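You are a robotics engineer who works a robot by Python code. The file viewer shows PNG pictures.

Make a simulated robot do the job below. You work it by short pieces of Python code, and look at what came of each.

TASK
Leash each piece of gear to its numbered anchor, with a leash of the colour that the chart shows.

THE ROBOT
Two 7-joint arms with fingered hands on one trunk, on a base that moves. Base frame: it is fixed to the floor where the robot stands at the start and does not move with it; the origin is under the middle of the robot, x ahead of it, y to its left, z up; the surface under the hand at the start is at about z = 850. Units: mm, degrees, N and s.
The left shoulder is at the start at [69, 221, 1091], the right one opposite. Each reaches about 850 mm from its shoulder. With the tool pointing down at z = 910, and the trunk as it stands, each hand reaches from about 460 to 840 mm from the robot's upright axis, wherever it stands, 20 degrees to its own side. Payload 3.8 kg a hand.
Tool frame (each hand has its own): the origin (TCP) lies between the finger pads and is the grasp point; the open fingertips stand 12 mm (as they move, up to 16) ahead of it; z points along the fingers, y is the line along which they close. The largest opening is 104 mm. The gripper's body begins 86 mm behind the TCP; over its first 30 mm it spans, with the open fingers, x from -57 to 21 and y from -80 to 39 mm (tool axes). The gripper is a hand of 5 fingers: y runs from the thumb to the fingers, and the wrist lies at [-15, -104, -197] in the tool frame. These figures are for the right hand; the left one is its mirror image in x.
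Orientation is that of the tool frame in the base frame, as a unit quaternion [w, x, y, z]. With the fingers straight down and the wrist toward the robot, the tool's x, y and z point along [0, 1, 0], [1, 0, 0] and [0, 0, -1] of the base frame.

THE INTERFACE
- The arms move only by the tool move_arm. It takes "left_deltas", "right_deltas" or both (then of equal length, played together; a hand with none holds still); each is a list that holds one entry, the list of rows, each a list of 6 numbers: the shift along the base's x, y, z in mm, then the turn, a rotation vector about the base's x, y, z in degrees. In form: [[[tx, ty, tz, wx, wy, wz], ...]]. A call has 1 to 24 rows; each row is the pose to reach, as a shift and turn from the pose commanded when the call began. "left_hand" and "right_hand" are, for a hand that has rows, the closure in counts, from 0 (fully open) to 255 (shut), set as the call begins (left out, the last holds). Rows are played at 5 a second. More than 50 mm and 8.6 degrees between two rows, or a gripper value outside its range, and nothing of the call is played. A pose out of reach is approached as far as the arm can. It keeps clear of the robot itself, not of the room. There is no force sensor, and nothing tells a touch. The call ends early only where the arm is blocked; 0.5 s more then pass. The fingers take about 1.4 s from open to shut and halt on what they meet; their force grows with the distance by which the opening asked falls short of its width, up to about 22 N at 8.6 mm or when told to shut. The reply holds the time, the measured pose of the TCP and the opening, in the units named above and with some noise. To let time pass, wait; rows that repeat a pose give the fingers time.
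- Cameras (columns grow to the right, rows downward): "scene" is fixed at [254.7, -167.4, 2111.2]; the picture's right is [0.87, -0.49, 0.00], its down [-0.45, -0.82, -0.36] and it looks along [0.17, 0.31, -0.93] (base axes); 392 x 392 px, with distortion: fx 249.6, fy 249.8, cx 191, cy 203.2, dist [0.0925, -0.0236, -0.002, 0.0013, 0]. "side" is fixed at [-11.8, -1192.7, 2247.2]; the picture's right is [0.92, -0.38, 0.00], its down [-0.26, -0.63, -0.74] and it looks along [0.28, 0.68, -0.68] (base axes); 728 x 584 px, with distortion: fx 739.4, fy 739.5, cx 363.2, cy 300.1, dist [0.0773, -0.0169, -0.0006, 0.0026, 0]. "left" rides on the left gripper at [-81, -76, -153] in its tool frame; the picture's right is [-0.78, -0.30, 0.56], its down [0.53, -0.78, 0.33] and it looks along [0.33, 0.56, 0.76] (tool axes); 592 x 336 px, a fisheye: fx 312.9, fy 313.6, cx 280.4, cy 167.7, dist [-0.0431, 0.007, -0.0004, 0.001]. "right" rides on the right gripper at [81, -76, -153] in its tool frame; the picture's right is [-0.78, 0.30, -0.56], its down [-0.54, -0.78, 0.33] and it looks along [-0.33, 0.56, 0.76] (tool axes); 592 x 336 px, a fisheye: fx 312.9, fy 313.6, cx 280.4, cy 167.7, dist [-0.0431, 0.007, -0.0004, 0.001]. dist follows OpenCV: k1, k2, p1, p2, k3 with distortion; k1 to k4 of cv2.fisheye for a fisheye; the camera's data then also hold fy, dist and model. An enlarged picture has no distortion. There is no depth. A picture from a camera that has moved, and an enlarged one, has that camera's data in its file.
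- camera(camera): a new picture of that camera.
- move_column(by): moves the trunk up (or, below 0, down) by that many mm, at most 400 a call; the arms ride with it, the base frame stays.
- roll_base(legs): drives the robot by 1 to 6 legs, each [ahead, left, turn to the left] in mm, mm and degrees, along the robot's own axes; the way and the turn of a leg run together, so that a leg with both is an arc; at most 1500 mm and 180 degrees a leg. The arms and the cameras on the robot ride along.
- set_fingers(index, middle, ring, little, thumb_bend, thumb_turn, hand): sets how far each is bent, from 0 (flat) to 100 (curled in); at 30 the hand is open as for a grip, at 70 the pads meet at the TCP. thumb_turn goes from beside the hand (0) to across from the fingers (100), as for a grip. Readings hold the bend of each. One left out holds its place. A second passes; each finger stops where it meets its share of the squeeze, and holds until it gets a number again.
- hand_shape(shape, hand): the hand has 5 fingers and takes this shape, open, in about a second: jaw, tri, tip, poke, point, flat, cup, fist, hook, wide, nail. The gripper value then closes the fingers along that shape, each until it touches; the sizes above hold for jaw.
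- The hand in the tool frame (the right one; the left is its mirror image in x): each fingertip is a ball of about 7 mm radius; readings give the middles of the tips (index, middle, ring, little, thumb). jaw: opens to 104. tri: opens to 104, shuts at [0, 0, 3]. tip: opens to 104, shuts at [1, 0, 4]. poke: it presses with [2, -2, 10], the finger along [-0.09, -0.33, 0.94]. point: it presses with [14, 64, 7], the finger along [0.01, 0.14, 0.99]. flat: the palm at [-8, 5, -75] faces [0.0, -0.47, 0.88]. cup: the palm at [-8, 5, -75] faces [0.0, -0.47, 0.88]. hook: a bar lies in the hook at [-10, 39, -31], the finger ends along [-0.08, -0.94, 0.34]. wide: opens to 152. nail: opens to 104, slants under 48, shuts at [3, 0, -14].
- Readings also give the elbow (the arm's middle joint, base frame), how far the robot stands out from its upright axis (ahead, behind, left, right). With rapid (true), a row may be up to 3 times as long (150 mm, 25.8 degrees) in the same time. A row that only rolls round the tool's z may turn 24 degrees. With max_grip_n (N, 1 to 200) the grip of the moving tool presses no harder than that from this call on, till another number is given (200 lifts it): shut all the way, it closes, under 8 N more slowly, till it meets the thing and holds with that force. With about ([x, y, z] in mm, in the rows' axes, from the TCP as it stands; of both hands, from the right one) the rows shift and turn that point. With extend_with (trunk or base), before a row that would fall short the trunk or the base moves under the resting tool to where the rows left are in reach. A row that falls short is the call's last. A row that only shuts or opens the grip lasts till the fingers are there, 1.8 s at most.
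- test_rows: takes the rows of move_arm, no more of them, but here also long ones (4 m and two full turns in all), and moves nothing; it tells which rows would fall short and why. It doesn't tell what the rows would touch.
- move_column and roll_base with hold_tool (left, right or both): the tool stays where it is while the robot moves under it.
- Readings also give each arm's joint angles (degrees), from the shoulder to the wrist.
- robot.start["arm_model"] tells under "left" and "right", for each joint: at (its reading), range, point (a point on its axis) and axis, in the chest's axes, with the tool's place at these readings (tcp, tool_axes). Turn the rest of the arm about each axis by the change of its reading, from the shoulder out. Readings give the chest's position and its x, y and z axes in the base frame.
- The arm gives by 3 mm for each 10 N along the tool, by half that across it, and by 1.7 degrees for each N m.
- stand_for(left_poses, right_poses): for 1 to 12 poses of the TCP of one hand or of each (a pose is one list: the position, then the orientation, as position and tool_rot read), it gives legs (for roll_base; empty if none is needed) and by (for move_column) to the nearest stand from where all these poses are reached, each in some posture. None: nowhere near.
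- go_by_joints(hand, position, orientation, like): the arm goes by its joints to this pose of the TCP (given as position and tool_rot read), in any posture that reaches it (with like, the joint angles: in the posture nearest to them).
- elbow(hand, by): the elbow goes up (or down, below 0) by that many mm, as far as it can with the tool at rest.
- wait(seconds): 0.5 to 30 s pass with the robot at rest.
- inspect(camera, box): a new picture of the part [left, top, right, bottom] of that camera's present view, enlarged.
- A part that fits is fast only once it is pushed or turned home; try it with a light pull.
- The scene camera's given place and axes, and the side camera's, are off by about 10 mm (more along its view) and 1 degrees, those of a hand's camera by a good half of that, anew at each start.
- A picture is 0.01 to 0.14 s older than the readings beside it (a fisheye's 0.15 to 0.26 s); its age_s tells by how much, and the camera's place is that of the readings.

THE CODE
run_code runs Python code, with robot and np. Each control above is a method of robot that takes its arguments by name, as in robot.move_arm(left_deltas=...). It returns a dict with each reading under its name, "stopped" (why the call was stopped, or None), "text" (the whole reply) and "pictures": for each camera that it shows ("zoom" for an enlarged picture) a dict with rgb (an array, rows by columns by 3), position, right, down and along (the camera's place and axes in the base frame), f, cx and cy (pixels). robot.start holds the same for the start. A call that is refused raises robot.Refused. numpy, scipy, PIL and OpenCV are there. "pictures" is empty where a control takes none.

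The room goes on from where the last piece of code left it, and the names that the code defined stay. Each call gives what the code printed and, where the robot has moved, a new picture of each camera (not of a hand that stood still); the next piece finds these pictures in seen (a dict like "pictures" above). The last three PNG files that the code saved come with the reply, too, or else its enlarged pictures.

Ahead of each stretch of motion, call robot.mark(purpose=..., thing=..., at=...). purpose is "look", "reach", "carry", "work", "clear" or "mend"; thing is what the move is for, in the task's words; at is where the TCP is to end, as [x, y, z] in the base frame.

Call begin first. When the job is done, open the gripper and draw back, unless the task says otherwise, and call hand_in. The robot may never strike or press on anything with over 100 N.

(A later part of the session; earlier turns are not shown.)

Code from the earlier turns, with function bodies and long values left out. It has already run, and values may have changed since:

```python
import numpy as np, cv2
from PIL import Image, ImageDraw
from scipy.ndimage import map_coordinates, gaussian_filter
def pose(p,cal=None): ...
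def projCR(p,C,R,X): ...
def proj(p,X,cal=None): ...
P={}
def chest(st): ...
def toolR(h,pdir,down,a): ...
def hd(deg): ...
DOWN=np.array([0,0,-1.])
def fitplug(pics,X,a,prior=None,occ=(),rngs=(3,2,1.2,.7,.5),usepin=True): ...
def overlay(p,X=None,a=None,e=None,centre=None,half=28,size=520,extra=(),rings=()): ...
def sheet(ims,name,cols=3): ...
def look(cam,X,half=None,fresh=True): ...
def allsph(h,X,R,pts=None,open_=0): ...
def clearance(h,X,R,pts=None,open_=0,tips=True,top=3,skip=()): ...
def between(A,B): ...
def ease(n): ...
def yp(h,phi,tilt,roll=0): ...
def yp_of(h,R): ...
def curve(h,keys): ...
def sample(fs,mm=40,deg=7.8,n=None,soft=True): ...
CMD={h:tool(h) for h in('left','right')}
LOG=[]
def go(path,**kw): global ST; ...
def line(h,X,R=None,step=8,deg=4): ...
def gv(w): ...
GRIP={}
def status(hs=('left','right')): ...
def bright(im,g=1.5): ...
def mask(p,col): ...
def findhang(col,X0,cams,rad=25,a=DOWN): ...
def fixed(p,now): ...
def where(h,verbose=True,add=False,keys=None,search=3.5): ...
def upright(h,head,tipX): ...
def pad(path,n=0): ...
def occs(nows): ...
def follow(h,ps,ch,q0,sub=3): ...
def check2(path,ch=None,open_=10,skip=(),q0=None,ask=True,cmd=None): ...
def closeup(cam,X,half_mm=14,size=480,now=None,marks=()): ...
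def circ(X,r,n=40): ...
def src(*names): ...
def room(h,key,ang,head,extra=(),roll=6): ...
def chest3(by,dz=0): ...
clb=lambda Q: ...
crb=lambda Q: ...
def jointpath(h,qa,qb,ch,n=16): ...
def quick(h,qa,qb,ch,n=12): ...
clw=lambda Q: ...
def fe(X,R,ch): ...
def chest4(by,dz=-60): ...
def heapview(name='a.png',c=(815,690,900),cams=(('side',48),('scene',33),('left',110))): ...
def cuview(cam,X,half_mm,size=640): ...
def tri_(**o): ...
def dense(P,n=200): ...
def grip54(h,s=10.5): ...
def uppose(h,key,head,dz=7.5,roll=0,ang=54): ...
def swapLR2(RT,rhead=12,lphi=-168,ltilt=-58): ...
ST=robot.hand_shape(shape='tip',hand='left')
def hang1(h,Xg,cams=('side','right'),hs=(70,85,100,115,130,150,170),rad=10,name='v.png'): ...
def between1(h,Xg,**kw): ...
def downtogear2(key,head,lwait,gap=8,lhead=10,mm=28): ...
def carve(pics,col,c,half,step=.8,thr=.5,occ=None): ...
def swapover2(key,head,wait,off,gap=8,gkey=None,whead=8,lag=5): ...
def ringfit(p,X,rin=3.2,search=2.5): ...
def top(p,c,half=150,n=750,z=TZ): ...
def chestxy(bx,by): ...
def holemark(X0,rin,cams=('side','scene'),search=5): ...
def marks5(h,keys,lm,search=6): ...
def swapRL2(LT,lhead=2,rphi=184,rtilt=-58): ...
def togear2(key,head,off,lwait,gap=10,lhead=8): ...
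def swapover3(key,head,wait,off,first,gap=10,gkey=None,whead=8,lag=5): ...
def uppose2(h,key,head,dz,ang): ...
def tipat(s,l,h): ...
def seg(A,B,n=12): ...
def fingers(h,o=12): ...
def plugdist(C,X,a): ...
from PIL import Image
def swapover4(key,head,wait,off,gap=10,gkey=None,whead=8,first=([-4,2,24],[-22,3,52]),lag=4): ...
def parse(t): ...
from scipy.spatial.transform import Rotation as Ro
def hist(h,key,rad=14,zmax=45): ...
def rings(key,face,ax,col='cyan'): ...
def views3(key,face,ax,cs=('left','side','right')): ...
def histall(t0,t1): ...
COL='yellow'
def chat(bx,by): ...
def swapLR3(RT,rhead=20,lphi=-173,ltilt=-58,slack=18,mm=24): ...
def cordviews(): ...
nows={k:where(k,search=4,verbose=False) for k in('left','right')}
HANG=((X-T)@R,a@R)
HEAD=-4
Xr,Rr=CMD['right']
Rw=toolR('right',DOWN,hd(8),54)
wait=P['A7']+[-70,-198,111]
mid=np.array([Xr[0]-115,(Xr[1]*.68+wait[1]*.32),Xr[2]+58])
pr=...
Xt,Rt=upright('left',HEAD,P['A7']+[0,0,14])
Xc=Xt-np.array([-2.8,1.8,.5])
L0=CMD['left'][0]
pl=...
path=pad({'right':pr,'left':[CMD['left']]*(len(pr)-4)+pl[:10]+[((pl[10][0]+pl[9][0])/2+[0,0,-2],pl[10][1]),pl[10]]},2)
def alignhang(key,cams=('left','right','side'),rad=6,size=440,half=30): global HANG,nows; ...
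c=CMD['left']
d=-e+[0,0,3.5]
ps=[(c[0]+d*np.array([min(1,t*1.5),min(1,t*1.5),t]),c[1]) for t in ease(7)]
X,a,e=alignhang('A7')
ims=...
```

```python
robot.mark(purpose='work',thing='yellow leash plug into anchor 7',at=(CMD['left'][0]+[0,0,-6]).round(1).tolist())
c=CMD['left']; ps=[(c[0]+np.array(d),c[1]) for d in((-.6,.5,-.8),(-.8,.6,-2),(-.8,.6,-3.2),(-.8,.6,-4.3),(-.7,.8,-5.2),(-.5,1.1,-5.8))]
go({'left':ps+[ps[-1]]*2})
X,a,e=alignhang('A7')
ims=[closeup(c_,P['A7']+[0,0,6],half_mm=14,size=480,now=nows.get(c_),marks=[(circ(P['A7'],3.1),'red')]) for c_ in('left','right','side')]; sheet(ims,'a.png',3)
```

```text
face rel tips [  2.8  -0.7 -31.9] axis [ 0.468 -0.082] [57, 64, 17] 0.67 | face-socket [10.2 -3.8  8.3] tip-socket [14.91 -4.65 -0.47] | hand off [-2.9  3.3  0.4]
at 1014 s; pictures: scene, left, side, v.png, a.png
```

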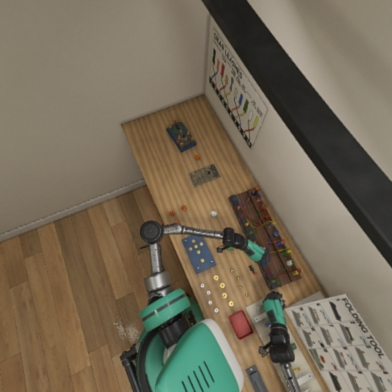

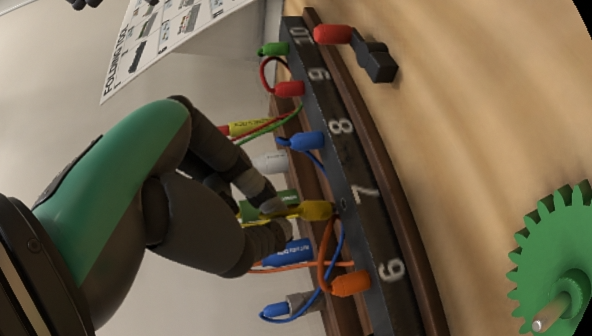

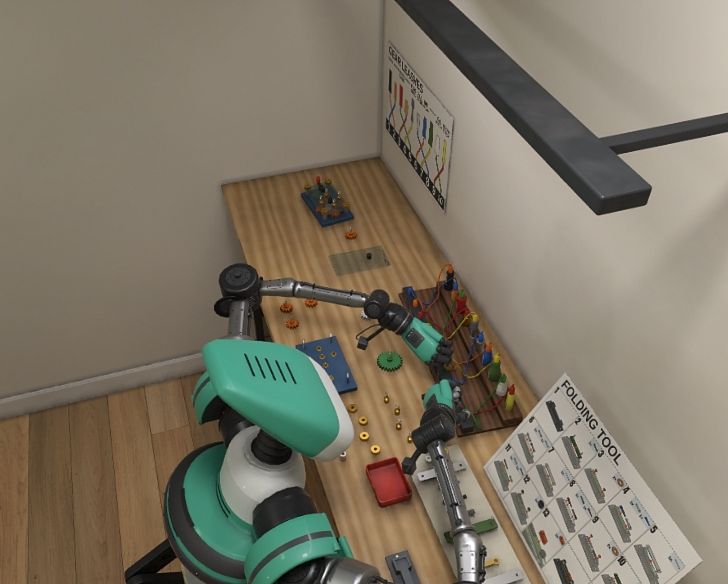

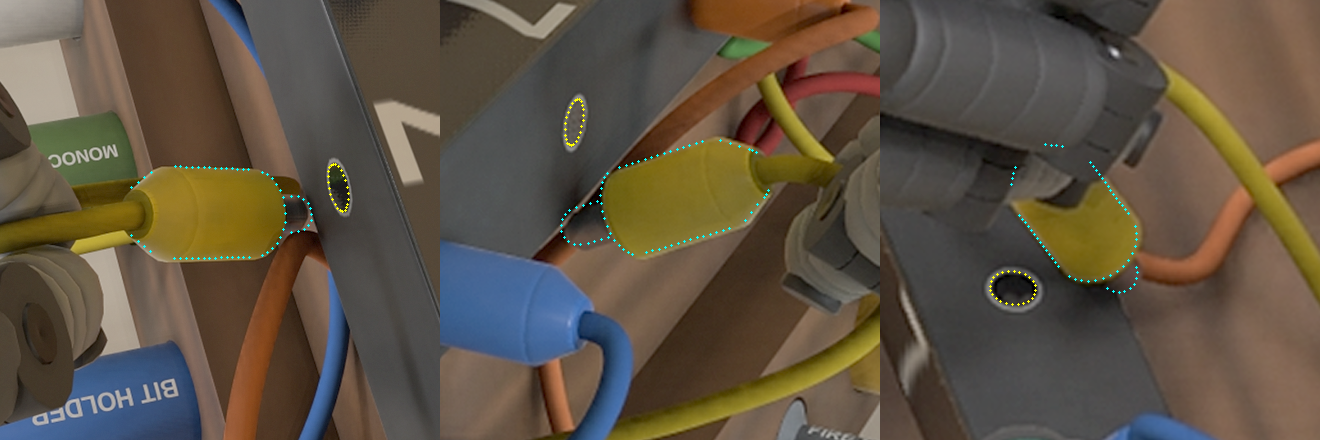

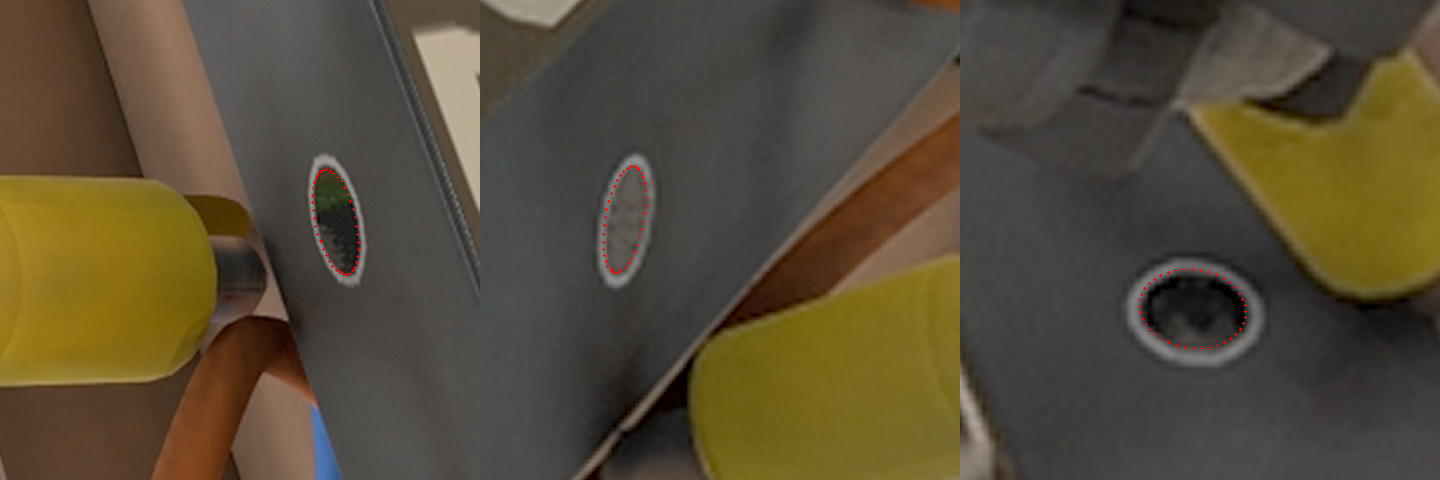

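```python
c=P['A7']+[45,-20,20]
ims=[]
for cam in('side','scene'):
    p=look(cam,c); ims.append(bright(Image.fromarray(p['rgb'])).resize((700,int(700*p['rgb'].shape[0]/p['rgb'].shape[1]))))
r=robot.inspect(camera='right',box=[200,70,330,200]); ims.append(bright(Image.fromarray(r['pictures']['zoom']['rgb'])).resize((700,700)))
r=robot.inspect(camera='left',box=[215,135,375,295]); ims.append(bright(Image.fromarray(r['pictures']['zoom']['rgb'])).resize((700,700)))
sheet(ims,'a.png',2)
def histshort(t0,t1):
    for t in LOG:
        d=parse(t)
        if 'left_position' not in d or not t0<=d['time']<=t1: continue
        s=f"{d['time']} b{np.round(d['robot x, y, heading']).astype(int).tolist()} "
        for h in('left','right'):
            q=d[h+'_tool_rot']; R=Ro.from_quat([q[1],q[2],q[3],q[0]]).as_matrix(); ph,ti=yp_of(h,R)
            s+=f"| {h[0]} {np.round(d[h+'_position']).astype(int).tolist()} ({ph:.0f},{ti:.0f}) {d[h+'_shape']} w{d[h+'_grip_width']} "
        print(s.replace(', ',','))
histshort(220,274); print(); histshort(318,390)
```

```text
220.5 b[65,-100,0] | l [671,53,913] (-32,46) tip w5.8 | r [599,-138,1002] (188,-54) tip w18.9 
221.9 b[65,-100,0] | l [672,51,902] (-32,47) tip w4.8 | r [599,-138,1002] (188,-54) tip w18.9 
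223.8 b[65,-100,0] | l [670,52,900] (-32,47) tip w0.0 | r [599,-138,1002] (188,-54) tip w18.9 
249.8 b[65,-100,0] | l [643,227,987] (-68,45) tip w25.0 | r [713,80,913] (168,-22) tip w18.9 
251.0 b[65,-100,0] | l [643,227,987] (-68,45) tip w25.0 | r [711,80,884] (168,-22) tip w18.9 
252.3 b[65,-100,0] | l [643,227,987] (-68,45) tip w25.0 | r [711,80,885] (168,-22) tip w0.1 
254.9 b[65,-100,0] | l [643,227,987] (-68,45) tip w25.0 | r [710,46,996] (168,-22) tip w0.1 
259.2 b[65,-100,0] | l [659,58,955] (-86,45) tip w25.0 | r [654,9,994] (194,-22) tip w0.1 
262.8 b[65,-100,0] | l [661,12,930] (-52,54) tip w25.0 | r [654,9,994] (194,-22) tip w0.1 
263.5 b[65,-100,0] | l [662,11,930] (-52,54) tip w25.0 | r [654,9,994] (194,-22) tip w0.1 
265.1 b[65,-100,0] | l [663,10,929] (-52,54) tip w5.9 | r [654,9,994] (194,-22) tip w0.1 
266.5 b[65,-100,0] | l [663,10,929] (-52,54) tip w5.9 | r [678,-12,980] (194,-22) tip w0.1 
267.7 b[65,-100,0] | l [663,10,929] (-52,54) tip w5.9 | r [678,-12,980] (194,-22) tip w22.1 
271.7 b[65,-100,0] | l [679,46,906] (-32,47) tip w5.9 | r [599,-141,1001] (188,-54) tip w22.1 
272.6 b[65,-100,0] | l [677,49,901] (-34,48) tip w5.8 | r [599,-141,1001] (188,-54) tip w22.1 
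273.7 b[65,-100,0] | l [677,48,900] (-34,48) tip w5.8 | r [598,-141,1001] (188,-54) tip w22.1 

330.3 b[65,-100,0] | l [635,43,970] (-62,45) tip w25.2 | r [687,-36,1110] (212,-54) tip w0.1 
334.0 b[65,-100,0] | l [676,-28,989] (-70,49) tip w25.2 | r [687,-36,1110] (212,-54) tip w0.1 
334.6 b[65,-100,0] | l [673,-27,992] (-70,49) tip w25.2 | r [687,-36,1110] (212,-54) tip w0.1 
336.0 b[65,-100,0] | l [673,-27,992] (-70,50) tip w8.9 | r [687,-36,1110] (212,-54) tip w0.1 
339.9 b[65,-100,0] | l [649,1,1215] (-56,45) tip w6.0 | r [659,-20,1088] (206,-54) tip w0.1 
343.8 b[65,-100,0] | l [649,1,1215] (-56,45) tip w6.0 | r [611,-17,976] (188,-54) tip w29.4 
346.6 b[65,-100,0] | l [649,0,1215] (-56,45) tip w6.0 | r [649,-11,973] (188,-54) tip w29.4 
347.3 b[65,-100,0] | l [649,1,1215] (-56,45) tip w6.0 | r [648,-6,972] (188,-54) tip w29.4 
349.0 b[65,-100,0] | l [649,1,1215] (-56,45) tip w6.0 | r [648,-6,972] (188,-54) tip w7.7 
352.0 b[65,-100,0] | l [718,83,1060] (-47,45) tip w6.1 | r [771,-62,964] (173,-54) tip w7.6 
353.6 b[65,-100,0] | l [718,83,1060] (-47,45) tip w6.1 | r [770,-64,956] (174,-53) tip w7.6 
355.1 b[65,-100,0] | l [718,83,1060] (-47,45) tip w6.1 | r [770,-65,954] (174,-53) tip w7.6 
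355.8 b[65,-100,0] | l [718,83,1060] (-47,45) tip w6.1 | r [770,-64,951] (174,-53) tip w7.6 
356.6 b[65,-100,0] | l [718,83,1060] (-47,45) tip w6.1 | r [774,-64,951] (174,-53) tip w8.3 
358.8 b[65,-100,0] | l [718,83,1060] (-47,45) tip w6.1 | r [770,-64,965] (174,-53) tip w15.2 
359.5 b[65,-100,0] | l [718,83,1060] (-47,45) tip w6.1 | r [772,-65,965] (174,-53) tip w15.2 
360.4 b[65,-100,0] | l [718,83,1060] (-47,45) tip w6.1 | r [772,-65,965] (174,-53) tip w9.2 
361.9 b[65,-100,0] | l [717,85,1061] (-47,45) tip w6.0 | r [771,-63,961] (174,-53) tip w5.3 
362.6 b[65,-100,0] | l [717,85,1061] (-47,45) tip w6.1 | r [771,-64,963] (174,-53) tip w5.3 
363.7 b[65,-100,0] | l [716,86,1060] (-47,45) tip w6.0 | r [772,-64,960] (174,-54) tip w5.3 
364.9 b[65,-100,0] | l [716,86,1060] (-47,45) tip w6.0 | r [772,-66,960] (174,-54) tip w5.3 
366.4 b[65,-100,0] | l [717,86,1060] (-47,45) tip w6.0 | r [772,-64,958] (174,-53) tip w5.5 
367.4 b[65,-100,0] | l [718,85,1059] (-47,45) tip w6.0 | r [770,-63,959] (174,-53) tip w5.4 
369.4 b[65,-100,0] | l [718,86,1059] (-47,45) tip w6.0 | r [770,-62,963] (174,-53) tip w14.5 
370.0 b[65,-100,0] | l [718,86,1059] (-47,45) tip w6.0 | r [772,-65,962] (174,-53) tip w14.5 
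371.4 b[65,-100,0] | l [718,86,1059] (-47,45) tip w6.0 | r [770,-65,962] (174,-53) tip w2.0 
373.1 b[65,-100,0] | l [716,87,1060] (-47,45) tip w6.0 | r [771,-64,958] (174,-53) tip w0.0 
374.8 b[65,-100,0] | l [717,86,1060] (-47,45) tip w6.0 | r [770,-62,964] (174,-53) tip w23.5 
376.8 b[65,-100,0] | l [718,87,1060] (-47,45) tip w6.0 | r [770,-64,974] (174,-53) tip w23.4 
377.9 b[65,-100,0] | l [718,87,1060] (-47,45) tip w6.0 | r [770,-63,959] (174,-53) tip w23.4 
379.7 b[65,-100,0] | l [718,87,1060] (-47,45) tip w6.0 | r [770,-63,960] (174,-53) tip w5.0 
381.1 b[65,-100,0] | l [717,86,1059] (-47,45) tip w6.0 | r [771,-65,956] (174,-53) tip w4.9 
382.2 b[65,-100,0] | l [716,85,1060] (-47,45) tip w6.0 | r [770,-66,956] (174,-53) tip w4.9 
383.1 b[65,-100,0] | l [717,86,1058] (-47,45) tip w6.0 | r [770,-64,958] (174,-53) tip w4.7 
384.5 b[65,-100,0] | l [717,86,1058] (-47,45) tip w6.0 | r [770,-64,958] (174,-53) tip w17.6 
388.4 b[65,-100,0] | l [672,0,908] (-32,45) tip w6.0 | r [592,-183,1001] (188,-54) tip w17.9 
389.6 b[65,-100,0] | l [671,0,904] (-34,47) tip w6.0 | r [592,-183,1002] (188,-54) tip w17.9
at 1014 s; pictures: a.png
```

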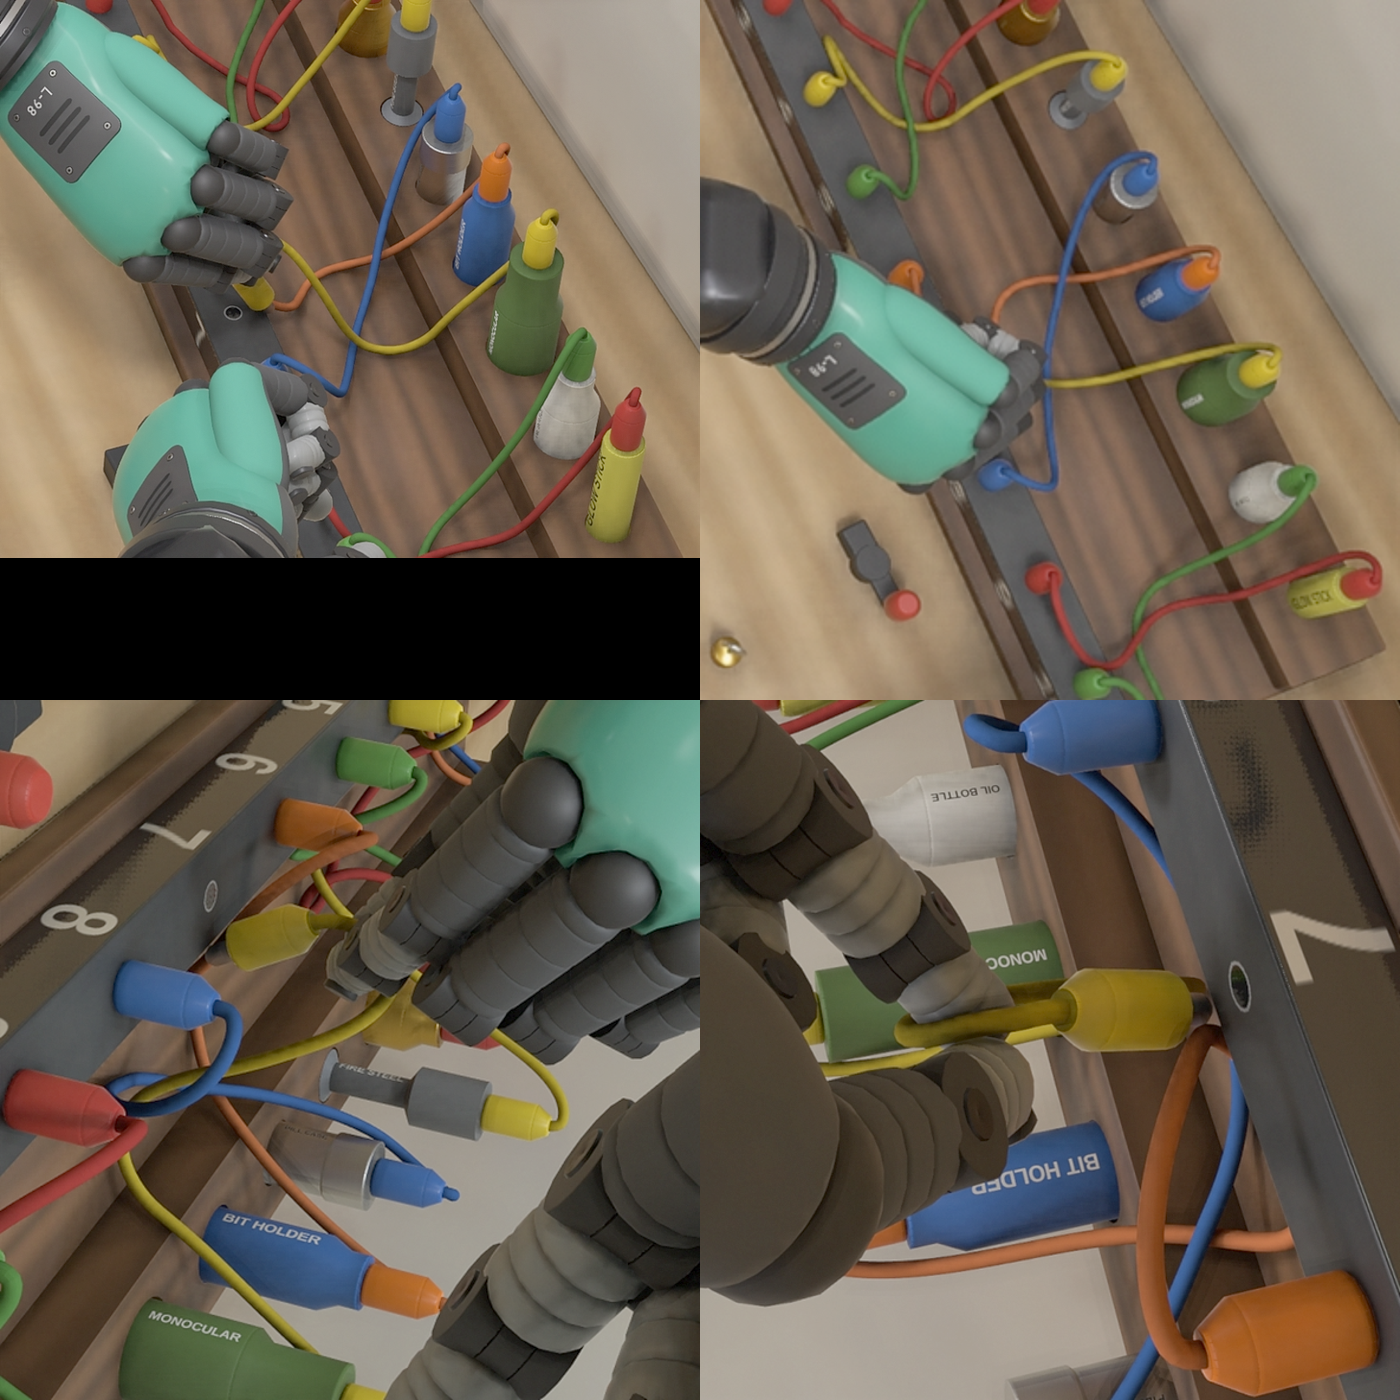

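```python
print(np.round(ST['right_joint angles']),np.round(ST['left_joint angles']))
ch=chest(ST)
def reach(h,X,R):
    t=follow(h,sample({h:curve(h,[(0,*CMD[h],188 if h=='right' else -180),(1,np.array(X,float),R)])},mm=25)[h],ch,ST[h+'_joint angles'])
    return round(min(q[1] for q in t)),round(t[-1][1]),t[-1][0].round().astype(int).tolist()
for hdg in(-10,-20,-30): print('left',hdg,reach('left',(650,-50,990),(-180+hdg,-50)))
for phi,ti in((125,0),(125,-15),(125,-30),(140,-15),(140,-30)):
    Rr=yp('right',phi,ti); Xr_=np.array([688,-108,952.])
    print('right',phi,ti,reach('right',Xr_,(phi,ti)),reach('right',(675,-180,1062),(phi,ti)),clearance('right',Xr_,Rr,open_=16,top=1))
    for hdg in(-10,-25):
        Rl=yp('left',-180+hdg,-50); print('    ',hdg,between(allsph('left',np.array([650,-50,990.]),Rl,None,0),allsph('right',Xr_,Rr,None,16)))
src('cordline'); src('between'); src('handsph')
```

```text
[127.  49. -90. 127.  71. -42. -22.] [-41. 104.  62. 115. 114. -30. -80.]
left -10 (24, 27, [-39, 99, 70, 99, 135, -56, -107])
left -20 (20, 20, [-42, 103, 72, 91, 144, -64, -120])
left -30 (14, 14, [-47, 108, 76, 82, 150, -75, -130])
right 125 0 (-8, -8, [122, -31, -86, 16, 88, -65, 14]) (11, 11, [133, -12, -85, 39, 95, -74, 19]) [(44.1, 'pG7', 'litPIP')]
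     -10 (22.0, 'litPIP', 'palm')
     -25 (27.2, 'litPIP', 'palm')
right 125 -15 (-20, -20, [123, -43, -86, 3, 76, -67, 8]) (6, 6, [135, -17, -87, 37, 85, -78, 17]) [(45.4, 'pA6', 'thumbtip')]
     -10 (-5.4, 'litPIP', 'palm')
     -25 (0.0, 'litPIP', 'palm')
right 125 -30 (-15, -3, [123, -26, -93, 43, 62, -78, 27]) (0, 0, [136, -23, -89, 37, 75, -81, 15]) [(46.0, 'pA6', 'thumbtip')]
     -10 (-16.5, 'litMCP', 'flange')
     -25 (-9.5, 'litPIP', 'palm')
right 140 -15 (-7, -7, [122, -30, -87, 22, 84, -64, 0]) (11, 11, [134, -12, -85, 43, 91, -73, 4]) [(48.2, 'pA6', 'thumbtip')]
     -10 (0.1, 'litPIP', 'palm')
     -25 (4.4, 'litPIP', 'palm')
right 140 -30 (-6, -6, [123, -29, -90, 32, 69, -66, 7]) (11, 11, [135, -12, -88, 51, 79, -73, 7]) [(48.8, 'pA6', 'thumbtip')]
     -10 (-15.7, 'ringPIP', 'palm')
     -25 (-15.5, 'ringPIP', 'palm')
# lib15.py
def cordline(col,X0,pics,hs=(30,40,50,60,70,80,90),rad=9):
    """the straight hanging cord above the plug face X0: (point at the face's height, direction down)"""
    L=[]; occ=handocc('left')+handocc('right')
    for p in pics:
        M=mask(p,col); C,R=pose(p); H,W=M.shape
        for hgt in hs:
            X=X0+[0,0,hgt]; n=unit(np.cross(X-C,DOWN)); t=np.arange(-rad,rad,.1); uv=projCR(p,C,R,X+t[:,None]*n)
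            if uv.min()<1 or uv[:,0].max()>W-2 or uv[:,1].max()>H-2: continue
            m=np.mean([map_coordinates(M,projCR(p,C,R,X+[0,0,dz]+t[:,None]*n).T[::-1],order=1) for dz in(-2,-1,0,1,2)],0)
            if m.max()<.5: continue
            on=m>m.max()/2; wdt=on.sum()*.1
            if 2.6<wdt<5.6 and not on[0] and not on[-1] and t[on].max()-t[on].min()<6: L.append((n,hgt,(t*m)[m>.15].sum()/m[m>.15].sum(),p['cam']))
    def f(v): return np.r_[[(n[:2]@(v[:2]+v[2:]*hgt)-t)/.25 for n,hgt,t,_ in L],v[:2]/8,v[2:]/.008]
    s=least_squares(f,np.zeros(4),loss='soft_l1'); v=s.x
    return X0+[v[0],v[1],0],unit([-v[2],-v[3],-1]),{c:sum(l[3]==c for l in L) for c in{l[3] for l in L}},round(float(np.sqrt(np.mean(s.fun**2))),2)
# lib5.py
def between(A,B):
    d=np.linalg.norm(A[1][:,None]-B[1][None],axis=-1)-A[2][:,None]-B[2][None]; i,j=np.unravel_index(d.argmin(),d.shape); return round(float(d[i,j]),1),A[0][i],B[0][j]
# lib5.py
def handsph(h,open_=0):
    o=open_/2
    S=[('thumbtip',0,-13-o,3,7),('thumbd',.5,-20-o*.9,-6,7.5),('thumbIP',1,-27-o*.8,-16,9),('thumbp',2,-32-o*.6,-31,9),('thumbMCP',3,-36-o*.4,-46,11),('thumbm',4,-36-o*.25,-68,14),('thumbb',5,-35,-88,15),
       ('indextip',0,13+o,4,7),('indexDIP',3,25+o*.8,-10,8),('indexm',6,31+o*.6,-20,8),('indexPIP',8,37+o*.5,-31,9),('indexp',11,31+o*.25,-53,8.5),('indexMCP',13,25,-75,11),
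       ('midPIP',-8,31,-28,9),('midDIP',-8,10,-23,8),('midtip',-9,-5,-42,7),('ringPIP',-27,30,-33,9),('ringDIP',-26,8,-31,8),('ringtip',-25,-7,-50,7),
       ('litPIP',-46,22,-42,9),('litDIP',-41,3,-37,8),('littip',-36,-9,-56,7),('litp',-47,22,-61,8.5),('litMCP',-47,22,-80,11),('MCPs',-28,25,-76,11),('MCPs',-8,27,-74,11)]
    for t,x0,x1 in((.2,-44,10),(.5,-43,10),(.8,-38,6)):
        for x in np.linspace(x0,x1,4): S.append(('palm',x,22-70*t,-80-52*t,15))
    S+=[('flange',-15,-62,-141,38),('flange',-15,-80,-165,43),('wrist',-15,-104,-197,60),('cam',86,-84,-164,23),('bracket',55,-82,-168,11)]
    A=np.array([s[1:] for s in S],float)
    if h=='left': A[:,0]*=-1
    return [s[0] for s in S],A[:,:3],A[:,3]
at 1014 s; pictures: none, as the robot has not moved
```

```python
Bk=P['G8']+[-2,3,27]
def cat(A,B,L,n=200):
    """catenary of length L from A to B, as points by arc length"""
    from scipy.optimize import brentq
    h=np.linalg.norm((B-A)[:2]); v=B[2]-A[2]; k=brentq(lambda k:2*k*np.sinh(h/2/k)-np.sqrt(L*L-v*v),h/200,1e4)
    x0=h/2-k*np.arctanh(v/L); s0=k*np.sinh(-x0/k); s=np.linspace(0,L,n); x=x0+k*np.arcsinh((s+s0)/k); z=k*np.cosh((x-x0)/k)-k*np.cosh(x0/k)
    u=(B-A)*[1,1,0]/h; return A+x[:,None]*u+z[:,None]*[0,0,1],s
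for th in(180,168,156):
    for zl in(975,1000):
        Lp=np.r_[(Bk+178*hd(th))[:2],zl]; lh=(th-180)*.5+4; Rl=yp('left',-180+lh,-52); pts,s=cat(Lp+[0,0,10],Bk,208); Xq=pts[np.searchsorted(s,78)]
        print('th',th,'left',Lp.round(),reach('left',Lp,(-180+lh,-52)),'pinch',Xq.round())
        for ti in(-8,0,10):
            Rr=yp('right',th,ti); print('    ',ti,reach('right',Xq,(th,ti)),reach('right',(672,-195,1062),(th,ti))[1],between(allsph('left',Lp,Rl,None,0),allsph('right',Xq,Rr,None,16)),clearance('right',Xq,Rr,open_=16,top=1))
```

```text
th 180 left [ 570. -202.  975.] (7, 7, [-29, 101, 63, 137, 83, -39, -37]) pinch [ 630. -202.  935.]
     -8 (21, 28, [118, 5, -86, 65, 111, -63, -34]) -12 (15.2, 'litPIP', 'palm') [(21.7, 'pA8', 'indextip')]
     0 (21, 24, [117, 1, -85, 55, 117, -70, -38]) -369 (29.7, 'litPIP', 'palm') [(21.8, 'pA8', 'indextip')]
     10 (16, 16, [116, -7, -84, 37, 124, -80, -42]) 32 (46.4, 'thumbtip', 'indexPIP') [(22.0, 'pA8', 'indextip')]
th 180 left [ 570. -202. 1000.] (9, 9, [-26, 102, 66, 135, 88, -42, -39]) pinch [ 626. -202.  956.]
     -8 (21, 28, [120, 5, -85, 65, 112, -65, -34]) -12 (12.1, 'litPIP', 'palm') [(42.8, 'pA8', 'indextip')]
     0 (21, 24, [119, 1, -84, 54, 118, -72, -37]) -369 (26.3, 'litPIP', 'palm') [(42.9, 'pA8', 'indextip')]
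     10 (16, 16, [118, -7, -83, 36, 124, -81, -41]) 32 (42.5, 'thumbtip', 'indexp') [(43.1, 'pA8', 'indextip')]
th 168 left [ 574. -165.  975.] (12, 12, [-31, 93, 66, 132, 102, -41, -64]) pinch [ 632. -177.  935.]
     -8 (20, 25, [119, 2, -87, 66, 102, -60, -17]) 11 (13.0, 'litPIP', 'palm') [(23.8, 'pA8', 'thumbtip')]
     0 (21, 22, [118, -1, -85, 57, 109, -65, -21]) 31 (27.4, 'litPIP', 'palm') [(23.8, 'pA8', 'thumbtip')]
     10 (17, 17, [116, -6, -84, 44, 117, -71, -26]) -1 (45.7, 'litPIP', 'palm') [(24.0, 'pA8', 'thumbtip')]
th 168 left [ 574. -165. 1000.] (13, 13, [-29, 95, 68, 131, 105, -43, -63]) pinch [ 629. -176.  956.]
     -8 (21, 24, [121, 1, -86, 65, 103, -62, -17]) 11 (9.9, 'litPIP', 'palm') [(44.5, 'pA8', 'thumbtip')]
     0 (21, 22, [120, -1, -85, 56, 110, -66, -21]) 31 (24.0, 'litPIP', 'palm') [(44.5, 'pA8', 'thumbtip')]
     10 (17, 17, [118, -6, -83, 43, 118, -73, -26]) -1 (42.3, 'litPIP', 'palm') [(44.7, 'pA8', 'thumbtip')]
th 156 left [ 586. -129.  975.] (20, 20, [-34, 91, 68, 124, 119, -45, -86]) pinch [ 640. -153.  935.]
     -8 (20, 20, [120, -3, -88, 62, 93, -60, -1]) 15 (10.7, 'litPIP', 'palm') [(23.9, 'pA8', 'thumbtip')]
     0 (19, 19, [119, -4, -86, 56, 101, -62, -6]) 9 (25.1, 'litPIP', 'palm') [(24.0, 'pA8', 'thumbtip')]
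     10 (16, 16, [117, -7, -84, 47, 110, -65, -11]) 18 (43.4, 'litPIP', 'palm') [(24.2, 'pA8', 'thumbtip')]
th 156 left [ 586. -129. 1000.] (21, 21, [-32, 92, 70, 123, 120, -48, -85]) pinch [ 637. -152.  956.]
     -8 (19, 19, [122, -4, -87, 61, 95, -62, -1]) 15 (7.6, 'litPIP', 'palm') [(44.8, 'pA8', 'thumbtip')]
     0 (18, 18, [121, -5, -85, 54, 102, -64, -6]) 9 (21.7, 'litPIP', 'palm') [(44.8, 'pA8', 'thumbtip')]
     10 (15, 15, [119, -8, -83, 45, 111, -67, -11]) 18 (40.0, 'litPIP', 'palm') [(45.0, 'pA8', 'thumbtip')]
at 1014 s; pictures: none, as the robot has not moved
```

```python
th=163; Lp=np.r_[(Bk+186*hd(th))[:2],985]; pts,s=cat(Lp+[0,0,10],Bk,216); Xq=pts[np.searchsorted(s,72)]; print(Lp,Xq,pts[:,2].min())
L0,RL0=CMD['left']; Rl=yp('left',-184,-51)
pl=sample({'left':curve('left',[(0,L0,RL0,-181),(.25,L0+[0,0,26],RL0),(.55,L0+[-25,-1,54],Rl),(1,Lp,Rl)])},mm=14)['left']
Rq=yp('right',th,6); Xhov=Xq+[14,-4,52]; R0=CMD['right'][0]
pr=sample({'right':curve('right',[(0,*CMD['right'],188),(.35,np.array([610,-325,1025]),(182,-36)),(.72,np.array([658,-250,1030]),(170,-6)),(1,Xhov,Rq)])},mm=22,deg=5.5)['right']
path=pad({'left':pl,'right':[CMD['right']]*3+pr},1); qe=check2(path,open_=16)
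print([round(np.linalg.norm(p[0]-Bk)) for p in pl])
t=follow('right',path['right'],ch,ST['right_joint angles']); print([q[0].round().astype(int).tolist() for q in t][::2])
print(between(allsph('left',Lp,Rl,None,0),allsph('right',Xq,Rq,None,16)),clearance('right',Xq,Rq,open_=16,top=2))
```

```text
[ 570.40958566 -147.27691879  985.        ] [ 621.45276394 -162.88238447  946.2898502 ] 930.8913869252943
left 19 rows; margin 14 at 10 err 0.0 step 2 end q [-31, 91, 68, 130, 110, -45, -72] elbow [182.0, 159.0, 1033.0] clear ((26.9, 'pA6', 'thumbIP'), 0) body 185
right 19 rows; margin 15 at 17 err 0.0 step 9 end q [125, -8, -85, 41, 119, -72, -21] elbow [417.0, -505.0, 1107.0] clear ((91.5, 'pG8', 'litDIP'), 16) body 78
between arms ((47.2, 'indextip', 'thumbtip'), 17)
robot: every row is in reach
[112, 109, 108, 114, 123, 134, 145, 157, 169, 181, 187]
[[126, 49, -90, 126, 70, -41, -23], [126, 49, -90, 126, 70, -41, -23], [129, 44, -88, 117, 85, -46, -28], [130, 37, -86, 105, 96, -54, -30], [129, 28, -86, 91, 104, -60, -31], [128, 18, -85, 75, 110, -66, -31], [128, 7, -85, 57, 115, -72, -30], [127, -2, -84, 45, 118, -74, -27], [125, -7, -85, 41, 119, -72, -22], [125, -8, -85, 41, 119, -72, -21]]
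(30.2, 'litPIP', 'palm') [(38.0, 'pA8', 'thumbtip'), (56.0, 'pA9', 'thumbtip')]
at 1014 s; pictures: scene, side
```

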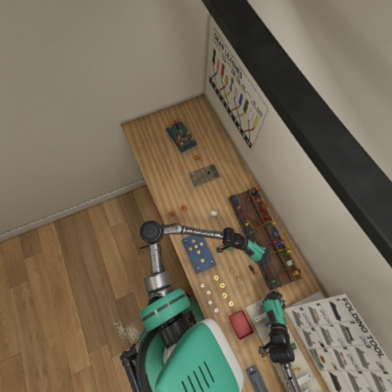

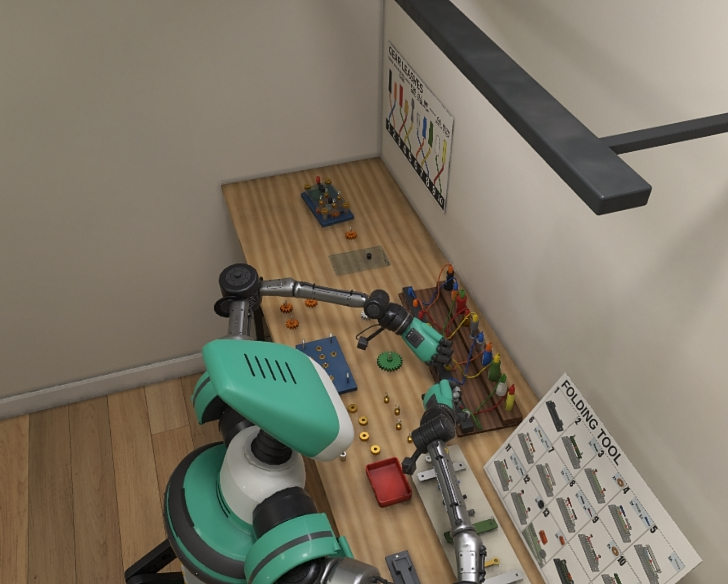

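```python
for Q_,o in(((675,-180,1062),(175,-12)),((675,-180,1062),(180,-22)),((670,-185,1058),(170,-4))):
    pp=pr+line('right',Xq,Rq,step=1000)[:0]+sample({'right':curve('right',[(0,Xhov,Rq,163),(.3,Xq,Rq),(1,np.array(Q_,float),o)])},mm=20)['right']
    t=follow('right',pp,ch,ST['right_joint angles']); print(Q_,o,round(t[-1][1]),t[-1][0].round().astype(int).tolist())
robot.mark(purpose='mend',thing='yellow leash',at=Lp.round(1).tolist())
go({'left':pl+[pl[-1]]*2}); status()
X,a,e=alignhang('A7',rad=16,half=36)
c=(Lp+Bk)/2+[0,0,-20]; ims=[]
for cam in('side','scene'):
    p=look(cam,c); ims.append(bright(Image.fromarray(p['rgb'])).resize((700,int(700*p['rgb'].shape[0]/p['rgb'].shape[1]))))
sheet(ims,'a.png',2)
```

```text
(675, -180, 1062) (175, -12) 4 [132, -19, -83, 18, 118, -77, -48]
(675, -180, 1062) (180, -22) 17 [131, -6, -84, 43, 112, -67, -44]
(670, -185, 1058) (170, -4) 3 [131, -20, -83, 14, 120, -81, -42]
left cmd [ 570.4 -147.3  985. ] read off [-3.2 -0.   0.4] [ 0.2  0.4 -0.1] cam off [-3.1  1.7 -0.2] [ 0.1  0.3 -0.3] w 5.2 q [-29, 91, 66, 130, 110, -46, -72] elbow [179, 159, 1035]
right cmd [ 579.1 -337.7  990.2] read off [-1.2 -2.7  4.3] [-0.4 -0.  -1. ] cam off [-1.  -1.8  5.4] [-0.3  0.  -0.9] w 19.2 q [127, 49, -90, 127, 71, -42, -22] elbow [347, -775, 1092]
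face rel tips [ -8.5   3.1 -37.6] axis [0.082 0.075] [69, 65, 12] 0.69 | face-socket [-87.7  -1.7  65. ] tip-socket [-86.84  -0.99  55.08] | hand off [-3.   2.8 -1.1]
at 1018 s; pictures: scene, left, side, v.png, a.png
```

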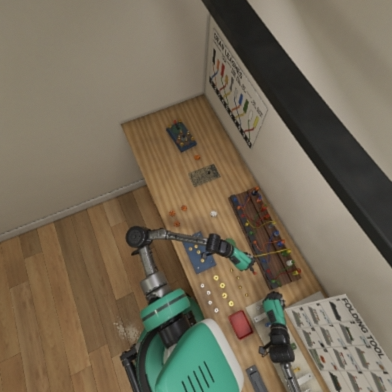

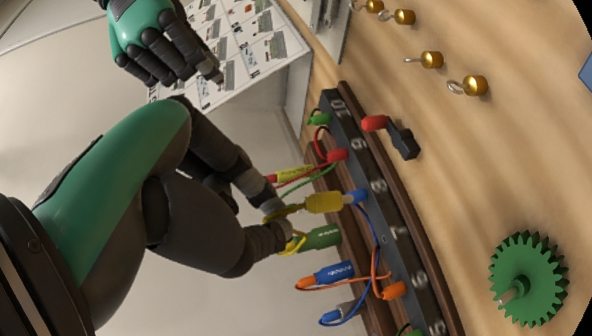

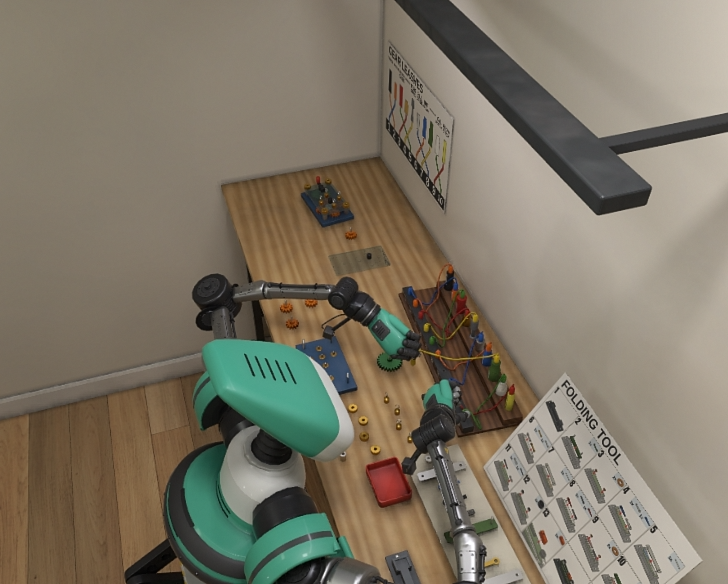

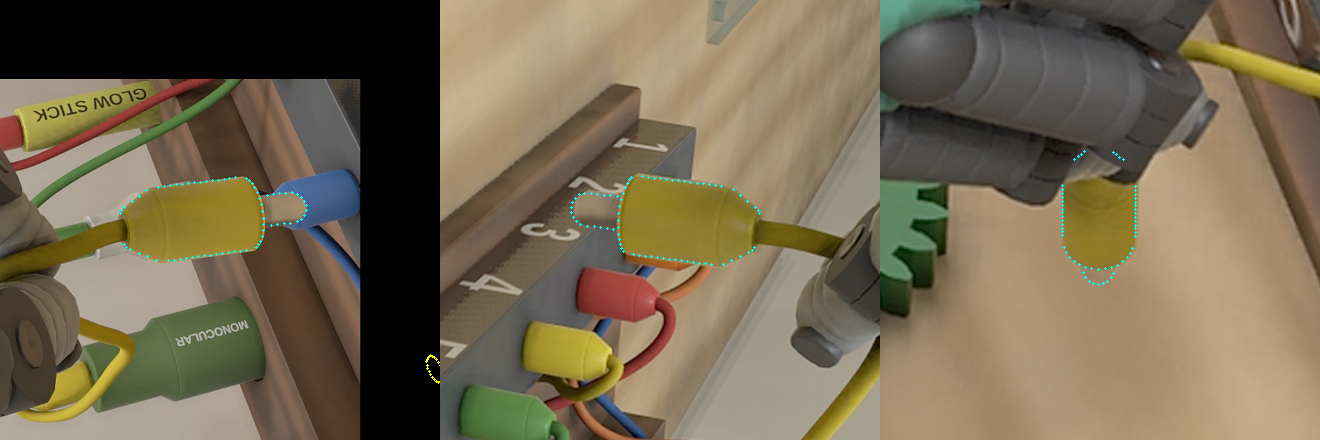

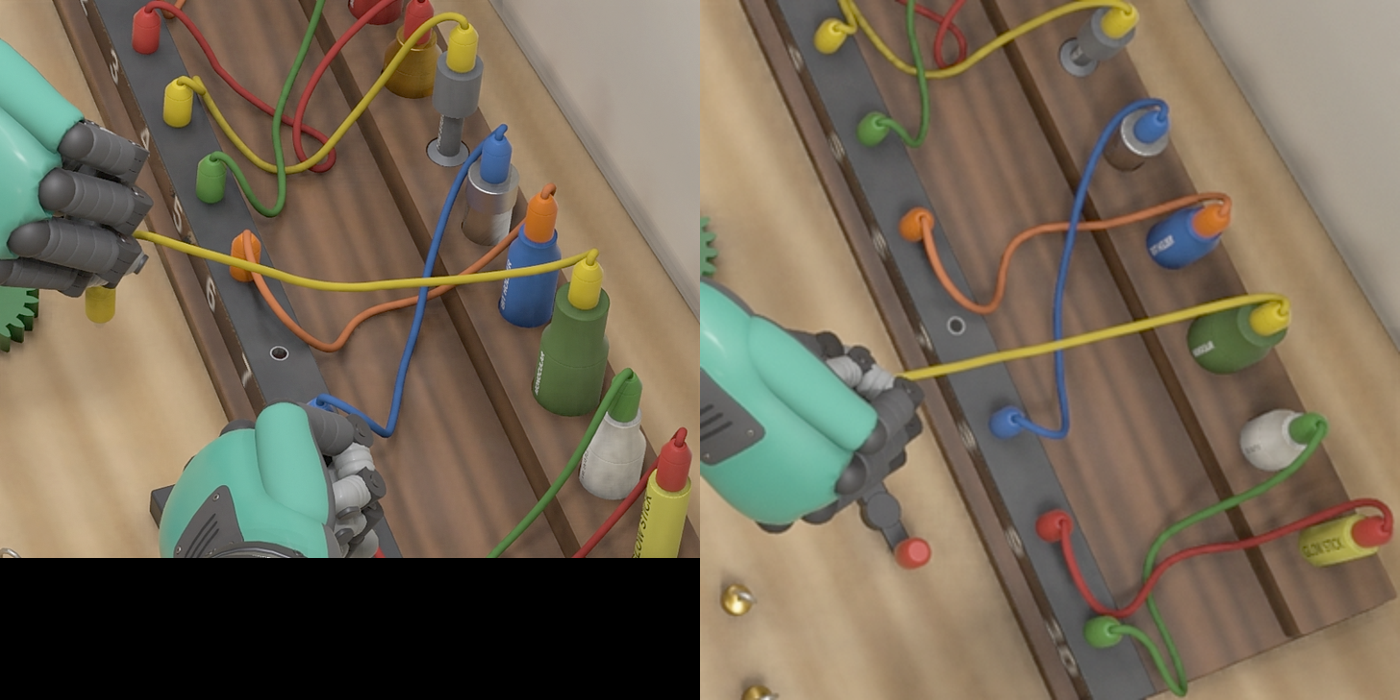

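```python
def cordat(x,y0,z0,pics,ry=10,rz=22):
    gy,gz=np.arange(-ry,ry+.1,.25),np.arange(-rz,rz+.1,.25); G=np.stack(np.meshgrid([x],y0+gy,z0+gz,indexing='ij'),-1).reshape(-1,3); sc=np.ones(len(G))
    for p,M in pics:
        C,R=pose(p); uv=projCR(p,C,R,G); sc*=map_coordinates(M,uv.T[::-1],order=1,cval=0)+.01
    w=np.clip(sc-.6*sc.max(),0,None); return (G*w[:,None]).sum(0)/w.sum(),sc.max()
c=np.array([640,-168,950.]); cp=[look('side',c),look('scene',c),fixed(look('right',c,half=70),nows['right'])]
cp=[(p,gaussian_filter(mask(p,COL),1.0)) for p in cp]
pts0,s0=cat(Lp+[0,0,10],Bk,205); CP=[]
for x in range(590,741,10):
    g=pts0[np.argmin(abs(pts0[:,0]-x))]; X2,s2=cordat(x,g[1],g[2],cp[:2]); X3,s3=cordat(x,X2[1],X2[2],cp,3,4); CP.append(X2); print(x,X2.round(1),round(s2,2),X3.round(1),round(s3,2))
CP=np.array(CP); T,R=nows['left']; m=T+R@[0,0,3.3]; top_=m+[0,0,9]; arc=np.linalg.norm(CP[0]-top_)+np.r_[0,np.cumsum(np.linalg.norm(np.diff(CP,axis=0),axis=1))]; print(m.round(1),arc.round())
ims=[]
for p,M in cp:
    im=bright(Image.fromarray(p['rgb'])); d=ImageDraw.Draw(im)
    for u,v in proj(p,CP): d.ellipse([u-2,v-2,u+2,v+2],fill='red')
    ims.append(im.resize((int(520*im.width/im.height),520)))
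sheet(ims,'a.png',3)
```

```text
590 [ 590.  -151.1  980.9] 0.99 [ 590.  -151.1  980.8] 1.0
600 [ 600.  -153.8  974.9] 1.0 [ 600.  -153.7  974.9] 1.01
610 [ 610.  -156.3  969.2] 0.98 [ 610.  -156.4  969.4] 0.99
620 [ 620.  -158.8  963.4] 0.97 [ 620.  -158.9  963.5] 0.99
630 [ 630.  -161.1  957.2] 0.96 [ 630.  -161.1  957.4] 0.97
640 [ 640.  -163.6  951.3] 0.94 [ 640.  -163.6  951.4] 0.95
650 [ 650.  -166.6  947.4] 0.96 [ 650.  -166.6  947.3] 0.97
660 [ 660.  -169.3  944.8] 0.93 [ 660.  -169.3  944.9] 0.94
670 [ 670.  -172.2  944.2] 0.97 [ 670.  -172.2  944.2] 0.98
680 [ 680.  -175.1  944.3] 0.97 [ 680.  -175.1  944.2] 0.98
690 [ 690.  -178.   943.7] 1.0 [ 690.  -178.   943.8] 1.01
700 [ 700.  -180.9  943.7] 1.01 [ 700.  -180.8  943.5] 1.02
710 [ 710.  -183.6  943.3] 0.97 [ 710.  -183.6  943.3] 0.98
720 [ 720.  -186.4  943.8] 0.98 [ 720.  -186.4  943.7] 0.99
730 [ 730.  -189.4  944.4] 1.01 [ 730.  -189.4  944.2] 1.02
740 [ 740.  -202.   957.3] 1.02 [ 740.  -202.3  958.1] 0.01
[ 569.9 -144.6  981.8] [ 23.  35.  47.  59.  71.  83.  94. 105. 115. 125. 136. 146. 157. 167.
 177. 198.]
at 1018 s; pictures: a.png
```

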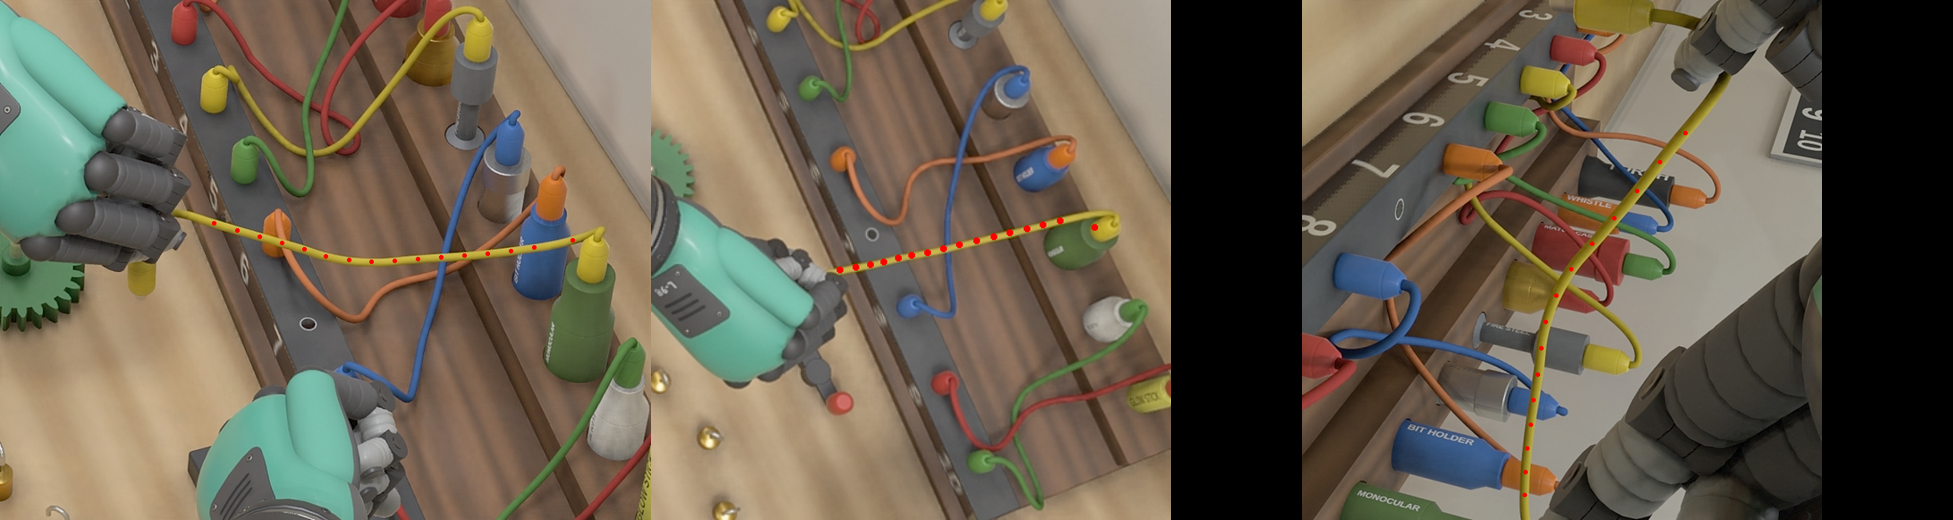

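```python
Cq=CP[3].copy(); Rq=yp('right',165,2); offr=np.array([-2.,-1.,4.]); Xq=Cq+[0,0,-.8]-Rq@[.3,0,3.6]-offr
pr=sample({'right':curve('right',[(0,*CMD['right'],188),(.3,np.array([608,-322,1022]),(182,-37)),(.6,np.array([645,-240,1024]),(172,-10)),(.8,Xq+[10,-8,42],Rq),(.92,Xq+[2,0,15],Rq),(1,Xq,Rq)])},mm=22,deg=6)['right']
path=pad({'right':pr},2); qe=check2(path,open_=12)
for X_,R_ in pr[-8:]:
    n_,c_,r_=allsph('right',X_+offr,R_,None,12); D=np.linalg.norm(c_[:,None]-CP[None,:-1],axis=-1)-r_[:,None]; print((X_-Xq).round(),round(D.min(),1),n_[D.min(1).argmin()])
```

```text
right 17 rows; margin 16 at 12 err 0.0 step 9 end q [123, -4, -88, 54, 114, -65, -17] elbow [425.0, -525.0, 1097.0] clear ((68.9, 'pA8', 'thumbIP'), 14) body 76
between arms ((27.5, 'litPIP', 'thumbb'), 14)
robot: every row is in reach
[ 21. -96.  62.] 92.7 indexDIP
[ 22. -75.  62.] 79.6 indextip
[ 20. -54.  59.] 64.8 indextip
[ 17. -34.  54.] 51.9 indextip
[ 12. -14.  47.] 41.2 indextip
[ 6. -3. 31.] 27.4 indextip
[ 1.  0. 11.] 14.4 thumbtip
[0. 0. 0.] 12.0 thumbtip
at 1018 s; pictures: scene, side
```

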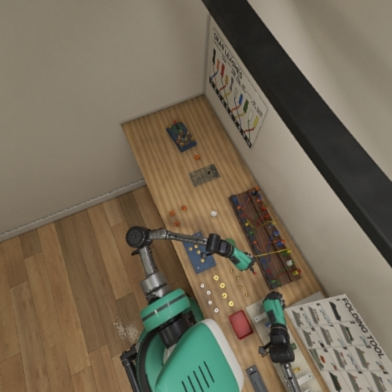

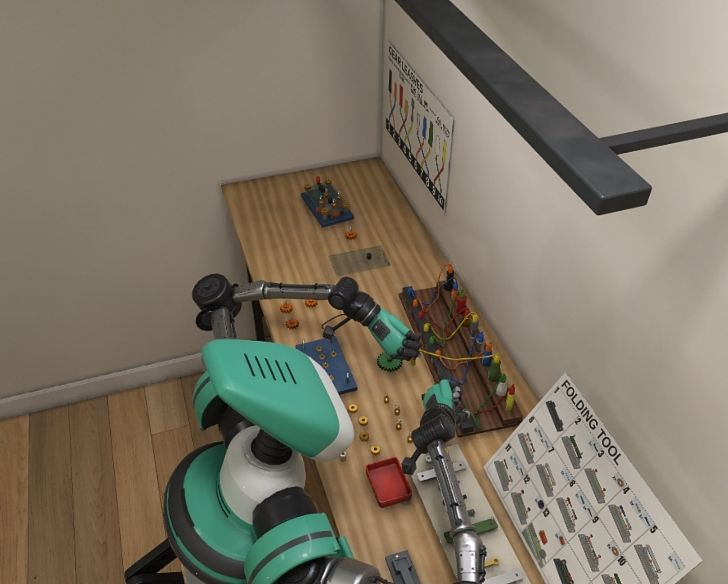

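```python
robot.mark(purpose='mend',thing='yellow leash cord',at=Xq.round(1).tolist())
go(path,right_hand=gv(24),max_grip_n=6); status()
nows={k:where(k,search=6) for k in('left','right')}
T,R=nows['right']; tw=T+np.array(ST['right_fingertips'])[[0,4]]@R.T; m=T+R@[.3,0,3.6]
from scipy.interpolate import interp1d
fC=interp1d(CP[:-1,0],CP[:-1],axis=0); dense=fC(np.arange(592,700,.25)); i=np.linalg.norm(dense-m,axis=1).argmin(); print('cord - tips middle',(dense[i]-m).round(1),'in tool',((dense[i]-m)@R).round(1),ST['right_fingertips'][::4])
ims=[closeup(c_,m,half_mm=26,size=520,now=nows.get(c_),marks=[(dense[::8],'red'),(tw,'cyan')]) for c_ in('right','left','side','scene')]; sheet([i for i in ims if i is not None],'a.png',2)
```

```text
left cmd [ 570.4 -147.3  985. ] read off [-3.5  0.5  0.5] [ 0.2  0.4 -0.2] cam off [-3.2  2.1 -0.1] [ 0.1  0.3 -0.3] w 5.2 q [-28, 91, 66, 130, 111, -46, -71] elbow [182, 159, 1030]
right cmd [ 622.4 -157.9  962.2] read off [-1.8 -1.8  4.1] [-1.1  0.1  0.1] cam off [-2.8 -1.1  4.7] [-1.   0.1  0.1] w 23.2 q [124, -4, -88, 54, 114, -66, -17] elbow [423, -525, 1097]
left located: off command [-3.2  3.3 -0.8] [ 0.29  0.4  -0.15] | camera place moved by [ 0.    1.13 -0.7   0.18  0.05  0.12] | marks 1 [0.11]
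right located: off command [-2.8 -1.   4.3] [-1.01  0.13  0.08] | camera place moved by [-0.02  0.12 -0.38  0.01  0.03  0.02] | marks 1 [0.03]
cord - tips middle [0.4 0.1 0.8] in tool [-0.3  0.2 -0.8] [[-0.6, 18.9, 3.9], [0.2, -19.8, 3.9]]
at 1021 s; pictures: scene, right, side, a.png
```

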